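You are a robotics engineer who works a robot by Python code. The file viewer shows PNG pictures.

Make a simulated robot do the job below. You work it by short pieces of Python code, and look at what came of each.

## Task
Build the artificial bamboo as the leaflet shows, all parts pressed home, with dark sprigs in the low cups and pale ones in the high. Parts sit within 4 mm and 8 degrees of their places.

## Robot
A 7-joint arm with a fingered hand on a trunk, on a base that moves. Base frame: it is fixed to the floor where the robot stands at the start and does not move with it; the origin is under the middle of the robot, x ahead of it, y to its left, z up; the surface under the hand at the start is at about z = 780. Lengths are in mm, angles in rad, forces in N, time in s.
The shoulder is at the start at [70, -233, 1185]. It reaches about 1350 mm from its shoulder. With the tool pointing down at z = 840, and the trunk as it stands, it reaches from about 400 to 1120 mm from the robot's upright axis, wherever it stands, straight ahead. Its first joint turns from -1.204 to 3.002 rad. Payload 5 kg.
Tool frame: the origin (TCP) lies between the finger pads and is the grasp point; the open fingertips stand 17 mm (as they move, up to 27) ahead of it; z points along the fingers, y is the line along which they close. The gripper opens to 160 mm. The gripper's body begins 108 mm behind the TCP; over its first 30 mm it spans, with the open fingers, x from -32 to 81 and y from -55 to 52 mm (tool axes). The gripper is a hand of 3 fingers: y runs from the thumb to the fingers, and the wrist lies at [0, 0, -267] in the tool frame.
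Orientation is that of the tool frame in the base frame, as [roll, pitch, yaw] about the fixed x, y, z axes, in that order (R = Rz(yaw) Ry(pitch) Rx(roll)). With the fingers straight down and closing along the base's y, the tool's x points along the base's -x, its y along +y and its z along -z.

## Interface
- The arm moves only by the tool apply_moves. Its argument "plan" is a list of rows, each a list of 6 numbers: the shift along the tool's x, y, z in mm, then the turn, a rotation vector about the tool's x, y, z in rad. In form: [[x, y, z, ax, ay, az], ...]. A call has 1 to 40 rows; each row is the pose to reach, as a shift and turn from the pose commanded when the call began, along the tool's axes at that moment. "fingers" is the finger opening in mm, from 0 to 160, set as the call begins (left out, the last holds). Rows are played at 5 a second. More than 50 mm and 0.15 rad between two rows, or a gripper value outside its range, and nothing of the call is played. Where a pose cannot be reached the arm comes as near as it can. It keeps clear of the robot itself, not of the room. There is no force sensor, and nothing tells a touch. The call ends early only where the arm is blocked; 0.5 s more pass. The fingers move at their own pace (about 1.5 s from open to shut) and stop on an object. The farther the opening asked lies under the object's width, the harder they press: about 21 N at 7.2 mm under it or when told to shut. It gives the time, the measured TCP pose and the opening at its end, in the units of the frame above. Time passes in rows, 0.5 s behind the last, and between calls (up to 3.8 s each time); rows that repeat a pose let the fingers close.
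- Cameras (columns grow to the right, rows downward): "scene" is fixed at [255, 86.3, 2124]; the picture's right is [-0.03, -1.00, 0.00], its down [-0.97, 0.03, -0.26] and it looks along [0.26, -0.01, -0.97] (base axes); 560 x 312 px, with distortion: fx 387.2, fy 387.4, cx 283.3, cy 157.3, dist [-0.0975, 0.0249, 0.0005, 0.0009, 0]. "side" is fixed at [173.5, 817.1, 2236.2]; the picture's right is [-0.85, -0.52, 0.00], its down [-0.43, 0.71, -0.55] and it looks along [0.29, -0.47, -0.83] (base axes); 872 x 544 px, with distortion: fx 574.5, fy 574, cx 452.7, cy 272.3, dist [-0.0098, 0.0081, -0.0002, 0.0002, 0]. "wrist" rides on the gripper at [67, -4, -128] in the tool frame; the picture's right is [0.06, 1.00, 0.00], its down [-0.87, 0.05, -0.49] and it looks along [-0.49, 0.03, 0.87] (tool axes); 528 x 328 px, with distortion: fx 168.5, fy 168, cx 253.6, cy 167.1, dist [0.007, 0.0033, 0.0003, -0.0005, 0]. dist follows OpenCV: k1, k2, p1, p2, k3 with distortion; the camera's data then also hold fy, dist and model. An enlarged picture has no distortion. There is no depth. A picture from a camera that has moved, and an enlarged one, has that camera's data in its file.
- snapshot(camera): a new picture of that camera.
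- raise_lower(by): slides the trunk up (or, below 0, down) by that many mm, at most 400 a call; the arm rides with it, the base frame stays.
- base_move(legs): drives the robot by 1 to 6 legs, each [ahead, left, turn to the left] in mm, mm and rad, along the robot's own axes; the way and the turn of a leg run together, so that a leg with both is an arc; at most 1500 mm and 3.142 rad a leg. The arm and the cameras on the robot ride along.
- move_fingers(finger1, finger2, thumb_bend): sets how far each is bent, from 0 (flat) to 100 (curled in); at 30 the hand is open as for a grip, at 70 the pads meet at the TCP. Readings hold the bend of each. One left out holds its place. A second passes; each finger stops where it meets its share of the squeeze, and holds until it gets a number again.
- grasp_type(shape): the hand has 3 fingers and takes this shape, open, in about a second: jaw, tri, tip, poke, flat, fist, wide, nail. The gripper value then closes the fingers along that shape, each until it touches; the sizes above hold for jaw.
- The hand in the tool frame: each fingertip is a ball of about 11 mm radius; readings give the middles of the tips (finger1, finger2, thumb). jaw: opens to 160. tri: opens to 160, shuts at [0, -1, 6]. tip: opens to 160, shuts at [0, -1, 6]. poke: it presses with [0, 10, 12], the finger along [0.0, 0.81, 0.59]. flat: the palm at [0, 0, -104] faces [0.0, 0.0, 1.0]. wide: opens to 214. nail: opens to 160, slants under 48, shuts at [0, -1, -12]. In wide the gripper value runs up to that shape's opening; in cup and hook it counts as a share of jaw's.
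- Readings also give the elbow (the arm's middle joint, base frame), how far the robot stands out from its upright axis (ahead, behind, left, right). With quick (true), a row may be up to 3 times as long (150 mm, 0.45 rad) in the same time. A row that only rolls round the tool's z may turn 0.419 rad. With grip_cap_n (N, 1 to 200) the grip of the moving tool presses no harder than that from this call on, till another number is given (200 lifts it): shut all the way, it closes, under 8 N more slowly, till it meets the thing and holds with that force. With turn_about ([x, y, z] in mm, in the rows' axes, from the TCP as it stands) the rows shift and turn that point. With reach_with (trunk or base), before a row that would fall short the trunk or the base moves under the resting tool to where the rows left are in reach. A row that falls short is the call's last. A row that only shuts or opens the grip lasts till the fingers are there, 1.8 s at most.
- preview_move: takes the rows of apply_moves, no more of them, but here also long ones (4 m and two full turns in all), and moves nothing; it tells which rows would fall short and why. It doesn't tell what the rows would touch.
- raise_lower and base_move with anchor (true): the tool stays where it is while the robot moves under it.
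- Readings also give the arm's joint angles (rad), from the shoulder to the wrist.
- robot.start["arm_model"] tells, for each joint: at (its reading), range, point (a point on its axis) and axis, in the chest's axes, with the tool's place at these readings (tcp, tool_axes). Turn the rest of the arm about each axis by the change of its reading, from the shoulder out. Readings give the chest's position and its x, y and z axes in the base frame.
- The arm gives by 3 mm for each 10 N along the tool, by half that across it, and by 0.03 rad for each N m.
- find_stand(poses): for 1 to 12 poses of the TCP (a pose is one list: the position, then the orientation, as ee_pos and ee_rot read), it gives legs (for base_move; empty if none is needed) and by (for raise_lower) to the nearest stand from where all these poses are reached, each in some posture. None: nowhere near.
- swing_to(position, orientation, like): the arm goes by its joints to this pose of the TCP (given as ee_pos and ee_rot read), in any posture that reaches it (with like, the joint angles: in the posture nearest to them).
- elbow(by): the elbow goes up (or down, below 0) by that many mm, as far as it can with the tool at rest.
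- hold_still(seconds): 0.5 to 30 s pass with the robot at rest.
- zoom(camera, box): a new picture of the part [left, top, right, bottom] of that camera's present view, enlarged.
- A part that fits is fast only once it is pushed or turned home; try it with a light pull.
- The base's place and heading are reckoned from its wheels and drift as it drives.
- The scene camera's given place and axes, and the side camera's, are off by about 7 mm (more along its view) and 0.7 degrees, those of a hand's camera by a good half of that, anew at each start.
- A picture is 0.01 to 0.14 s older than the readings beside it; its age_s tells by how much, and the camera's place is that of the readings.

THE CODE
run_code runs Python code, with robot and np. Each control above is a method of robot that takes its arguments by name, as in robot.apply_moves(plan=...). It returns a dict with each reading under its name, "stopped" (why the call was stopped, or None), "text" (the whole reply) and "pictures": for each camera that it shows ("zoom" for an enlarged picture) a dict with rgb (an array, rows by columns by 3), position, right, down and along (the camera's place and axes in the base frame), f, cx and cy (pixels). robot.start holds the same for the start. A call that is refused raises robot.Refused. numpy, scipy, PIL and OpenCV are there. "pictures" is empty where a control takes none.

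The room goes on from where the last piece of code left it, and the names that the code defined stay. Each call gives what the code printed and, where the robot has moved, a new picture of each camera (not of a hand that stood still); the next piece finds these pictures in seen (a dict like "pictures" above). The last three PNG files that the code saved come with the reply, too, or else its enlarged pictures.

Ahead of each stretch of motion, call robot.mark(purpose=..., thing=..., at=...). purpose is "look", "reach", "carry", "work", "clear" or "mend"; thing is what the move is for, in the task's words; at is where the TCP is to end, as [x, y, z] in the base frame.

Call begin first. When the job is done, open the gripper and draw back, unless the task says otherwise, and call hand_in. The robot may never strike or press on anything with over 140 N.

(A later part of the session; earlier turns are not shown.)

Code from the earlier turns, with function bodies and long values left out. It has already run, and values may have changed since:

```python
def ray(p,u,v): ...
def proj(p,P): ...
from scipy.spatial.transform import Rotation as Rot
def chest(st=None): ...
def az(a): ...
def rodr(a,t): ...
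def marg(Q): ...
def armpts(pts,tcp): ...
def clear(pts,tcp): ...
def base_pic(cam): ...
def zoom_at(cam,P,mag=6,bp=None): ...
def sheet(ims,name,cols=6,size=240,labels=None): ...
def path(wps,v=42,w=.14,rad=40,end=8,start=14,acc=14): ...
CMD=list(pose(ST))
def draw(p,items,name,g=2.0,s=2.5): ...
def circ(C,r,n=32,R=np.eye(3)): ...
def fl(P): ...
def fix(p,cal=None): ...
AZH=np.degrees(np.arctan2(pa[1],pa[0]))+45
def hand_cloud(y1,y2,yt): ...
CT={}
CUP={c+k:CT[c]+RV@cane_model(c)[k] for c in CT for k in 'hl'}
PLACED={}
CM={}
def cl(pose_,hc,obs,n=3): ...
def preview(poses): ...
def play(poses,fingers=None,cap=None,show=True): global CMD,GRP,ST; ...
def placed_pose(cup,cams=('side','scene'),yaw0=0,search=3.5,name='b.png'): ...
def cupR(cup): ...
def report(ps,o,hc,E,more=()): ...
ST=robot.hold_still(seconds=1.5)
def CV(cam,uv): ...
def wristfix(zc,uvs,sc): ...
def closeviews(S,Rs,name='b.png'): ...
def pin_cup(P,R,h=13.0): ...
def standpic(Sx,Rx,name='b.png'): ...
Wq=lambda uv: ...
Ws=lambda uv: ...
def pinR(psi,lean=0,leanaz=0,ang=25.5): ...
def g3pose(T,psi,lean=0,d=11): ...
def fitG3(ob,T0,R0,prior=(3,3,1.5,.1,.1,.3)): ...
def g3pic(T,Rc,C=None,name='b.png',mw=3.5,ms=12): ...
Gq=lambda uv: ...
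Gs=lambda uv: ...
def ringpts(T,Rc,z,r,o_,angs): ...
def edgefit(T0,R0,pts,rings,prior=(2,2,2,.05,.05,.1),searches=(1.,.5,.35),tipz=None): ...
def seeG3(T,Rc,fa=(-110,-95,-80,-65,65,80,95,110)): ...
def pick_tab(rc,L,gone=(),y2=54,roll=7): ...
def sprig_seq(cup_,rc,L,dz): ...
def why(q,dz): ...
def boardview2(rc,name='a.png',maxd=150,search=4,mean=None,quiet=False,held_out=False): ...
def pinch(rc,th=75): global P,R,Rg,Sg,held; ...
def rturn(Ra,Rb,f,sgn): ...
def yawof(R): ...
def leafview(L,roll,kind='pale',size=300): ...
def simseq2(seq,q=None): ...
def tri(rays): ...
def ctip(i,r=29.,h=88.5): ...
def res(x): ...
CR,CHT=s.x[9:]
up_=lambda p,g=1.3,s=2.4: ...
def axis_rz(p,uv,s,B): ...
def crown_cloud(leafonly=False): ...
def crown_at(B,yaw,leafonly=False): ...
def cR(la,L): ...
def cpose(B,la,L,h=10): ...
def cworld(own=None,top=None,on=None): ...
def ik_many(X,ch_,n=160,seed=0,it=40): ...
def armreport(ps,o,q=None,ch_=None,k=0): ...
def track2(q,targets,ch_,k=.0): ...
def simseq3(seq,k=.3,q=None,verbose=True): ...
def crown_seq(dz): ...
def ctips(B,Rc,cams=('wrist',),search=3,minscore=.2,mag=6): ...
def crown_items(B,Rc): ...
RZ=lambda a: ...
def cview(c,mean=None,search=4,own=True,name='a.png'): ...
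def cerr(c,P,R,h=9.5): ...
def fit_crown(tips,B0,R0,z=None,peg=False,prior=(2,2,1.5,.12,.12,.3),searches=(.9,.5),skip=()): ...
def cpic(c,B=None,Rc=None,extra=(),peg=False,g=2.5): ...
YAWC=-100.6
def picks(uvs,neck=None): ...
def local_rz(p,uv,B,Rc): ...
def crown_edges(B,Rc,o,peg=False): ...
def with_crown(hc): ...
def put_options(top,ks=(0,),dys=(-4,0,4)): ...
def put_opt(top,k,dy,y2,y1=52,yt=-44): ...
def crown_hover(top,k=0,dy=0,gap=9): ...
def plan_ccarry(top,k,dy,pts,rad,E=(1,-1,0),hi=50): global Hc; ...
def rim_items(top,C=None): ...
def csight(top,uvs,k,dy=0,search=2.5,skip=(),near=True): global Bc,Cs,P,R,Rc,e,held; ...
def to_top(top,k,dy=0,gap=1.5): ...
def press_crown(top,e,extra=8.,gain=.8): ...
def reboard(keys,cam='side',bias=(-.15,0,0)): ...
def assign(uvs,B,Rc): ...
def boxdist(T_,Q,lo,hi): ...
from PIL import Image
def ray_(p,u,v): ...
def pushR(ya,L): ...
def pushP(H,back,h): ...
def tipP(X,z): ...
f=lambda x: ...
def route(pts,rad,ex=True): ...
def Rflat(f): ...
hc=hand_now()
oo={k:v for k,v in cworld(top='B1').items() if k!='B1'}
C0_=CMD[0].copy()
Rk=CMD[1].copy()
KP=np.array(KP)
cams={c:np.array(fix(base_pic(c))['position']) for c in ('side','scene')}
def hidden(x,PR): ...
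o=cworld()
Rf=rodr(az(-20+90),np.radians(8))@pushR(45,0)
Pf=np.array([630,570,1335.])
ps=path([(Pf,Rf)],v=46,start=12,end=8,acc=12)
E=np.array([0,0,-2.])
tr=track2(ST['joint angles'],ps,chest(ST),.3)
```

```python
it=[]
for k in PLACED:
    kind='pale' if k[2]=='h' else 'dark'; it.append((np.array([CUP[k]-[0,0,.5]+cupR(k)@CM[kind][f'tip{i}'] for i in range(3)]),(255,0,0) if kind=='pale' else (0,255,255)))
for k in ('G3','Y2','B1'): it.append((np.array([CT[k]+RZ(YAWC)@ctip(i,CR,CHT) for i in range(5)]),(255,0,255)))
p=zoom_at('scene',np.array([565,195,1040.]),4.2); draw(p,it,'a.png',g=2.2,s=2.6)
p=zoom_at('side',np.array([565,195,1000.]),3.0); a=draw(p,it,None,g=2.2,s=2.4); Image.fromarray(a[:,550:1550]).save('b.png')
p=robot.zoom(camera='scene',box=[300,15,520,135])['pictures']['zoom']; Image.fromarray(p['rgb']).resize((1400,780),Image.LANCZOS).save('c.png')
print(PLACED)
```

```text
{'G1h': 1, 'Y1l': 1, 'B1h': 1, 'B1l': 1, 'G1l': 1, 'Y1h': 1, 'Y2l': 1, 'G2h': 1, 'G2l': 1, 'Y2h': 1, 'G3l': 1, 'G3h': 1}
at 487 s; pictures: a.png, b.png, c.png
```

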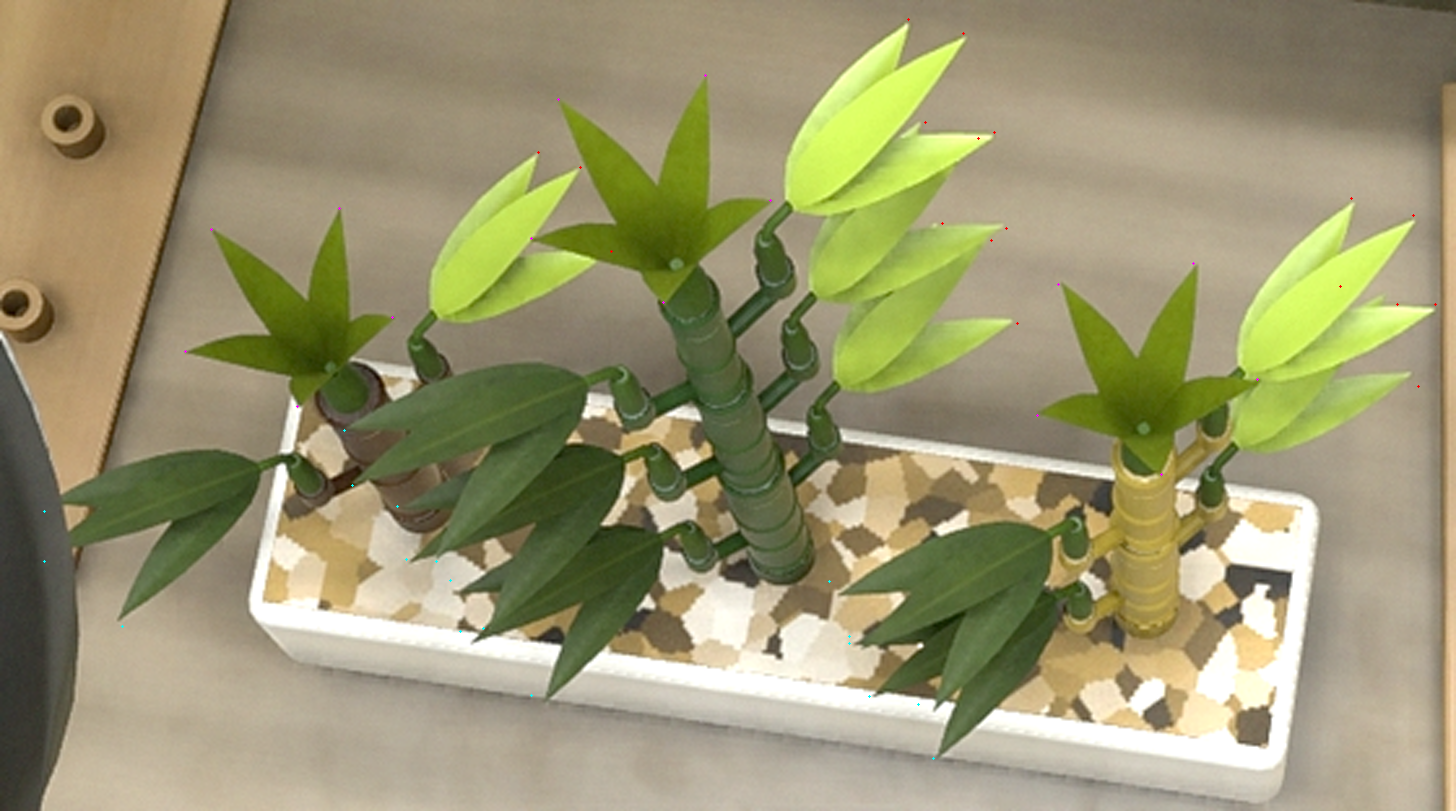

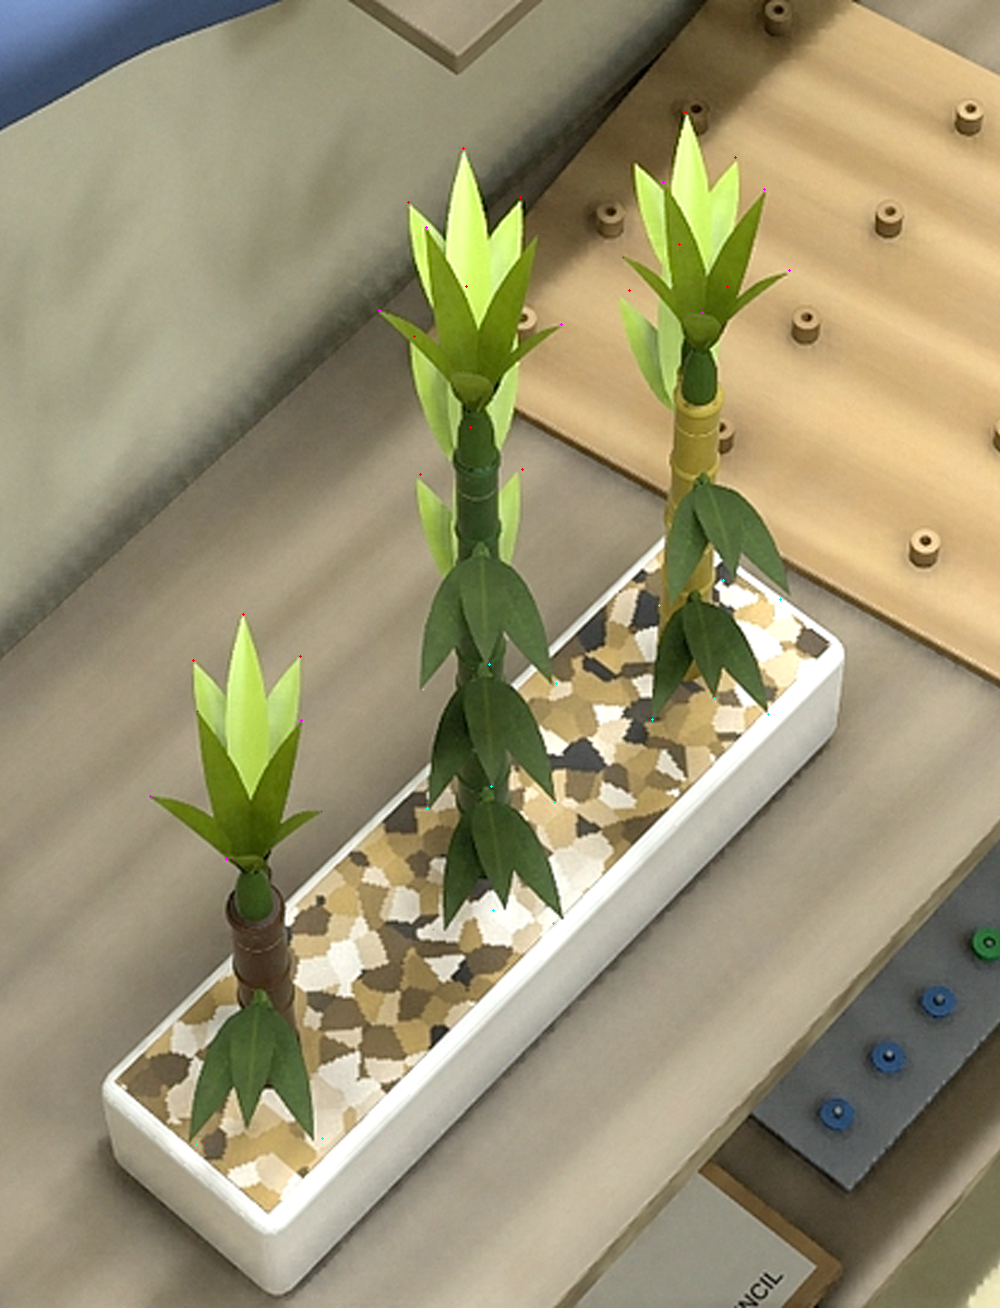

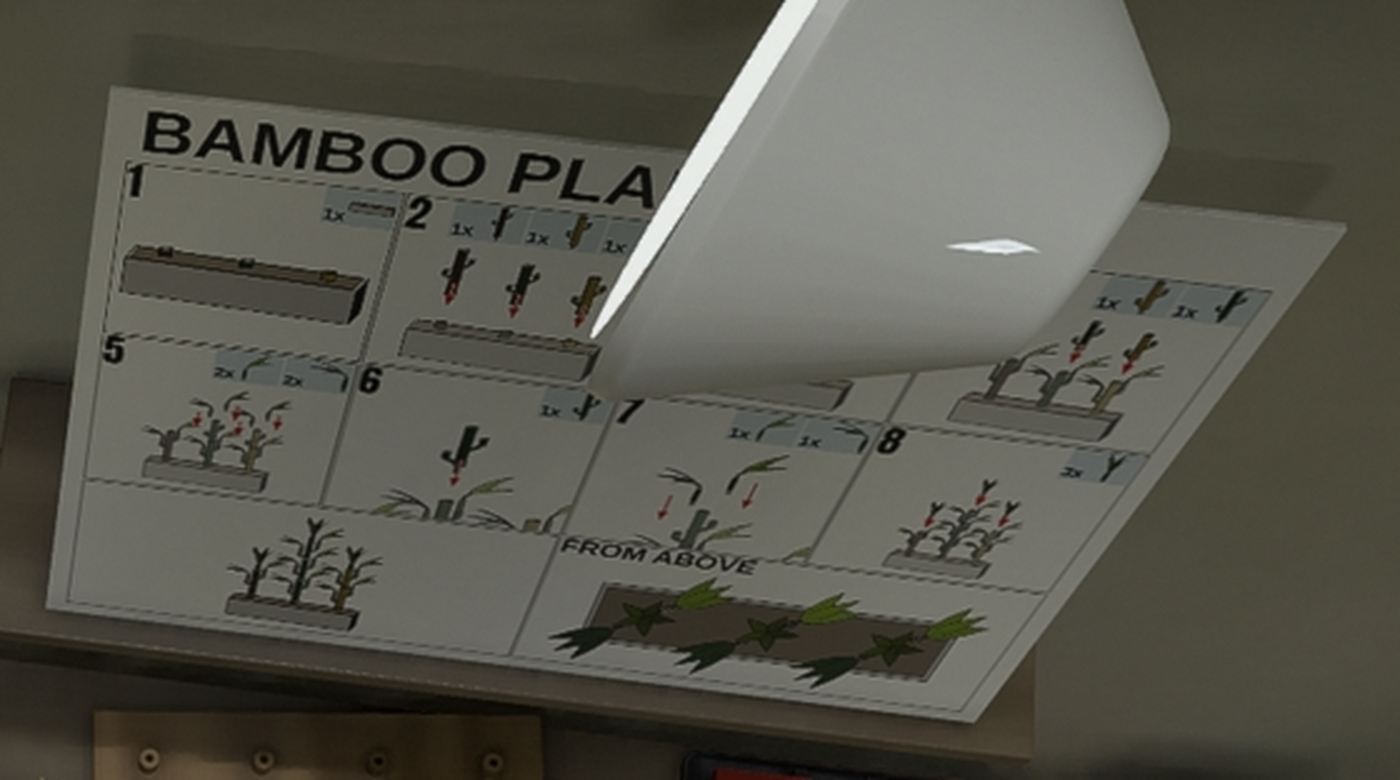

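```python
import io,contextlib
res={}
for k in PLACED:
    buf=io.StringIO()
    with contextlib.redirect_stdout(buf): S,Rs=placed_pose(k,name=None,search=5)
    D=Rs@cupR(k).T; rv=np.degrees(Rot.from_matrix(D).as_rotvec()); res[k]=(S,Rs)
    print(k,'seat-cup',(S-CUP[k]).round(1),'tilt',np.hypot(rv[0],rv[1]).round(1),'yaw',rv[2].round(1),'total',np.linalg.norm(rv).round(1),'|',buf.getvalue().split('\n')[0][:150])
for k in ('G3','Y2','B1'):
    ob,ims,lb=ctips(CT[k],RZ(YAWC),cams=('scene','side'),search=3)
    tips=[(i,ray(fix(p),*uv),.5) for i,cm,p,uv,X in ob]; print(k,len(tips),end=' ')
    B_,R_1=fit_crown(tips+[((0,0,0),(CT[k],np.array([0,0,1.])),.3)],CT[k],RZ(YAWC)); print('   ',(B_-CT[k]).round(1),round((yawof(R_1)-YAWC+36)%72-36,1))
s0=robot.start['pictures']['side']['rgb']; s1=robot.snapshot(camera='side')['pictures']['side']['rgb']
Image.fromarray(np.hstack([s0[150:490,180:660],s1[150:490,180:660]])).resize((1728,612),Image.LANCZOS).save('a.png')
s0=robot.start['pictures']['scene']['rgb']; s1=robot.snapshot(camera='scene')['pictures']['scene']['rgb']
Image.fromarray(np.vstack([s0[80:250],s1[80:250]])).resize((1400,850),Image.LANCZOS).save('b.png')
```

```text
G1h seat-cup [-0.   0.  -2.5] tilt 0.4 yaw 1.5 total 1.6 | resid [('tip0', 0.11), ('pt', 0.0)] seat [583.31 177.71 937.68] tilt [-0.1  0.4] yaw -54.5 peg sd [0.29 0.3  1.  ]
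Y1l seat-cup [ 0.1 -0.  -6.4] tilt 2.2 yaw 1.2 total 2.5 | resid [('tip0', 0.26), ('tip1', 0.46), ('tip2', 0.55), ('tip1', 0.31), ('pt', 0.03)] seat [535.06 104.78 903.85] tilt [ 1.85 -1.16] yaw 125.2 peg sd [
B1h seat-cup [-0.   0.  -0.9] tilt 0.1 yaw -0.0 total 0.1 | resid [('tip2', 0.03), ('pt', 0.0)] seat [604.89 291.3  952.68] tilt [-0.1   0.08] yaw -56.0 peg sd [0.29 0.29 1.02]
B1l seat-cup [ 0.  -0.  -0.4] tilt 0.2 yaw -2.1 total 2.1 | resid [('tip0', 0.57), ('tip1', 0.09), ('tip2', 0.48), ('pt', 0.01)] seat [577.3  331.29 930.6 ] tilt [ 0.13 -0.08] yaw 121.9 peg sd [0.21 0.21 1.8 ]
G1l seat-cup [ 0.  -0.  -2.8] tilt 0.9 yaw 3.3 total 3.4 | resid [('tip0', 0.46), ('tip1', 0.59), ('tip2', 0.47), ('tip1', 0.29), ('pt', 0.01)] seat [556.36 218.05 913.44] tilt [ 0.37 -0.82] yaw 127.3 peg sd [
Y1h seat-cup [-0.   0.  -2.2] tilt 0.3 yaw 4.2 total 4.2 | resid [('tip2', 0.09), ('pt', 0.01)] seat [562.02  64.44 931.79] tilt [-0.21  0.24] yaw -51.8 peg sd [0.29 0.3  0.95]
Y2l seat-cup [ 0.1 -0.1 -5. ] tilt 1.9 yaw 3.3 total 3.8 | resid [('tip0', 0.4), ('tip1', 0.91), ('tip2', 0.35), ('tip0', 0.5), ('tip2', 0.82), ('pt', 0.02)] seat [534.68 104.57 983.7 ] tilt [ 0.88 -1.64] yaw 
G2h seat-cup [ 0.   0.  -0.5] tilt 0.0 yaw 0.0 total 0.0 | resid [('pt', 0.0)] seat [ 583.35  177.63 1026.07] tilt [0. 0.] yaw -56.0 peg sd [0.3 0.3 2. ]
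G2l seat-cup [-0.  -0.1 -3.7] tilt 1.8 yaw -0.1 total 1.8 | resid [('tip0', 0.18), ('tip2', 0.73), ('tip0', 0.5), ('tip1', 0.58), ('tip2', 4.91), ('pt', 0.06)] seat [556.31 218.02 998.77] tilt [ 0.04 -1.83] yaw
Y2h seat-cup [ 0.   0.  -1.4] tilt 0.4 yaw -0.7 total 0.8 | resid [('tip0', 0.39), ('tip1', 0.11), ('tip2', 0.37), ('pt', 0.04)] seat [ 562.08   64.62 1011.48] tilt [ 0.17 -0.34] yaw -56.7 peg sd [0.25 0.26 0.6
G3l seat-cup [ 0.  -0.  -0.6] tilt 0.4 yaw -0.8 total 0.9 | resid [('tip0', 0.49), ('tip1', 4.8), ('tip2', 0.72), ('tip0', 0.52), ('tip1', 0.8), ('tip2', 3.84), ('pt', 0.05)] seat [ 556.11  217.64 1078.51] tilt
G3h seat-cup [-0.  -0.  -0.8] tilt 0.2 yaw -0.7 total 0.7 | resid [('tip0', 0.07), ('tip2', 0.09), ('pt', 0.01)] seat [ 583.29  177.76 1102.28] tilt [ 0.09 -0.17] yaw -56.7 peg sd [0.25 0.27 0.66]
G3 7 tips [0.13, 0.16, 0.25, 0.48, 0.88, 0.78, 0.4, 0.04] edges [] seat [ 569.59  197.59 1125.11] tilt [ 0.09 -0.13] yaw -100.7 peg sd [0.34 0.35 0.73]
    [ 0. -0. -1.] -0.1
Y2 7 tips [0.11, 0.23, 0.49, 0.22, 0.95, 0.16, 0.73, 0.05] edges [] seat [ 548.22   84.57 1034.61] tilt [ 0.19 -0.1 ] yaw -102.3 peg sd [0.35 0.35 0.69]
    [ 0.  -0.  -1.4] -1.7
B1 7 tips [0.21, 0.31, 0.13, 0.15, 0.34, 0.37, 0.2, 0.01] edges [] seat [591.13 311.36 976.58] tilt [-0.16 -0.24] yaw -100.5 peg sd [0.34 0.34 0.66]
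    [ 0.  -0.  -0.6] 0.1
at 487 s; pictures: a.png, b.png
```

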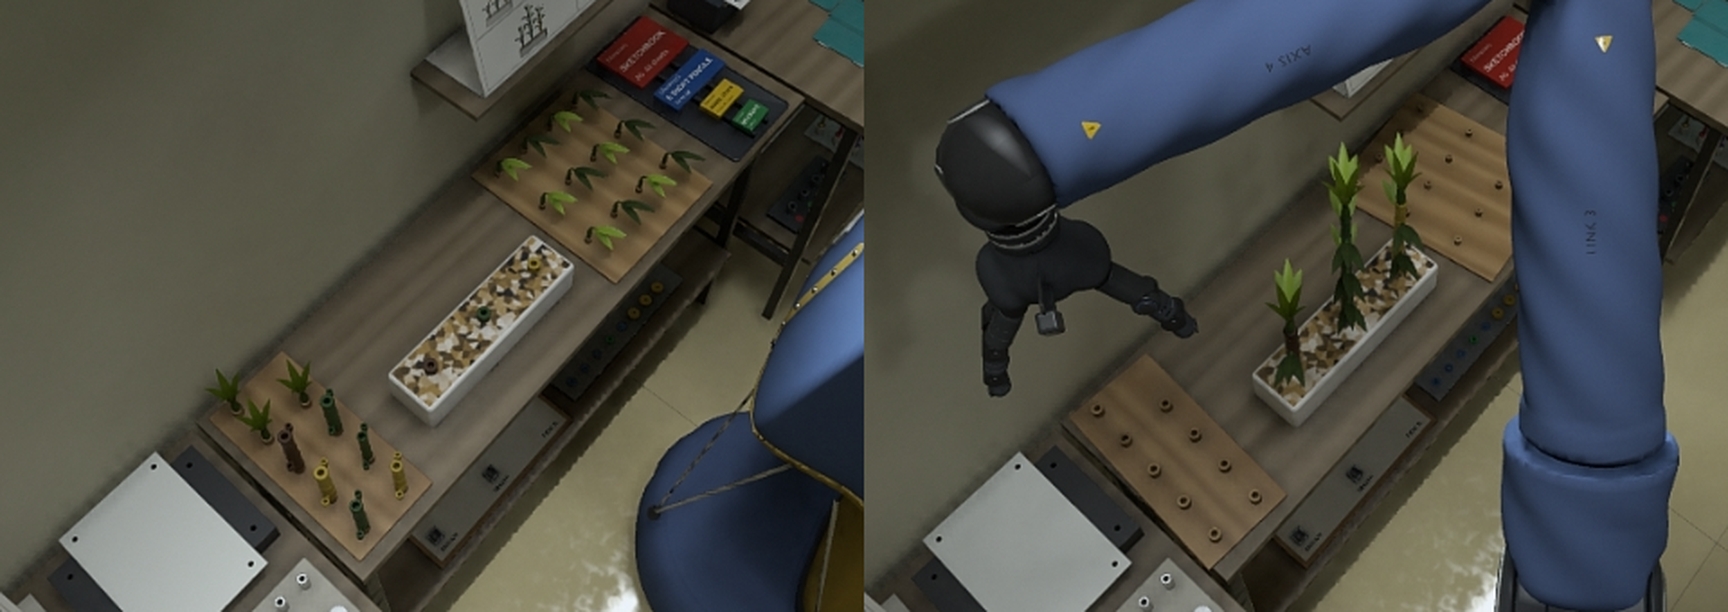

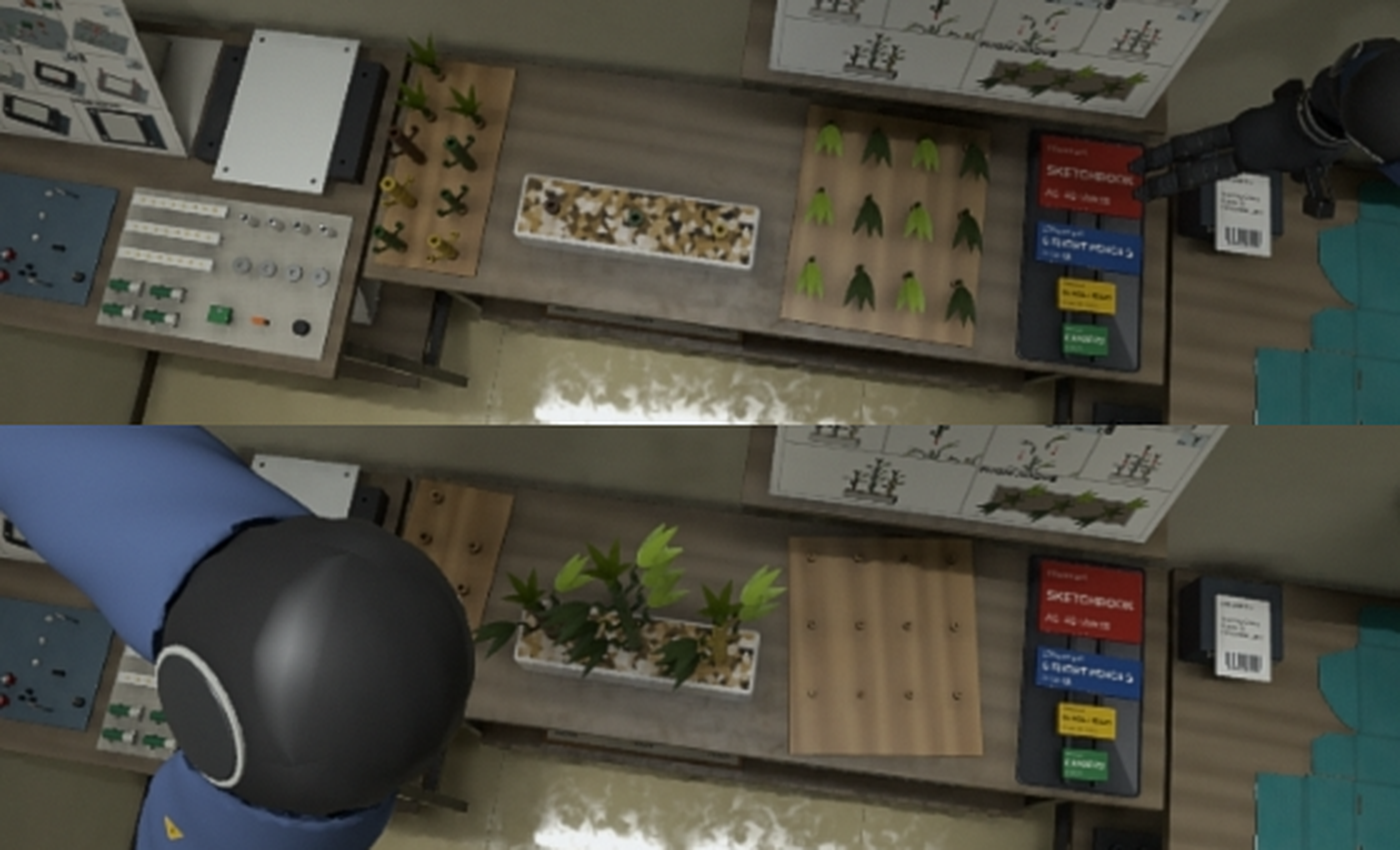

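```python
ims=[];lb=[]
for k in sorted(PLACED,key=lambda k:(k[2],k)):
    X=CUP[k]; p=zoom_at('scene',X+[0,0,8],14); q=fix(p); a=draw(p,[(circ(X,6.0,16),(255,0,0))],None,g=2.6,s=1.5); u,v=(proj(q,X+[0,0,8])[0]+.5)*1.5
    u,v=int(u),int(v); ims.append(a[max(v-170,0):v+170,max(u-170,0):u+170]); lb.append(k)
sheet(ims,'a.png',6,240,lb)
```

```text
at 487 s; pictures: a.png
```

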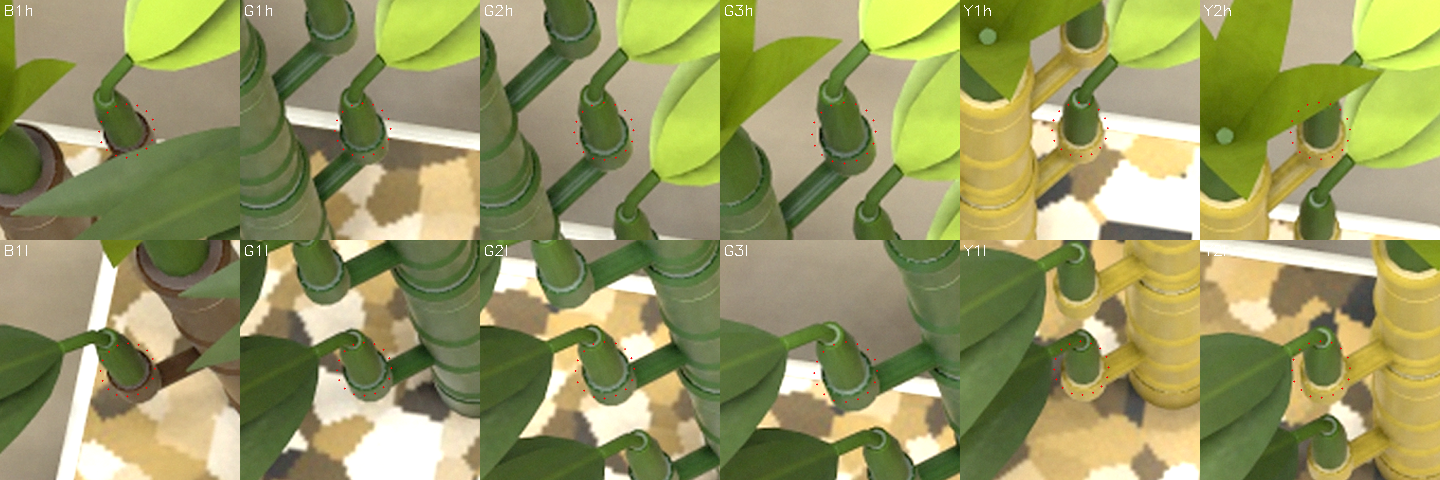

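Request:
hand_in()

```text
Handed in.
```

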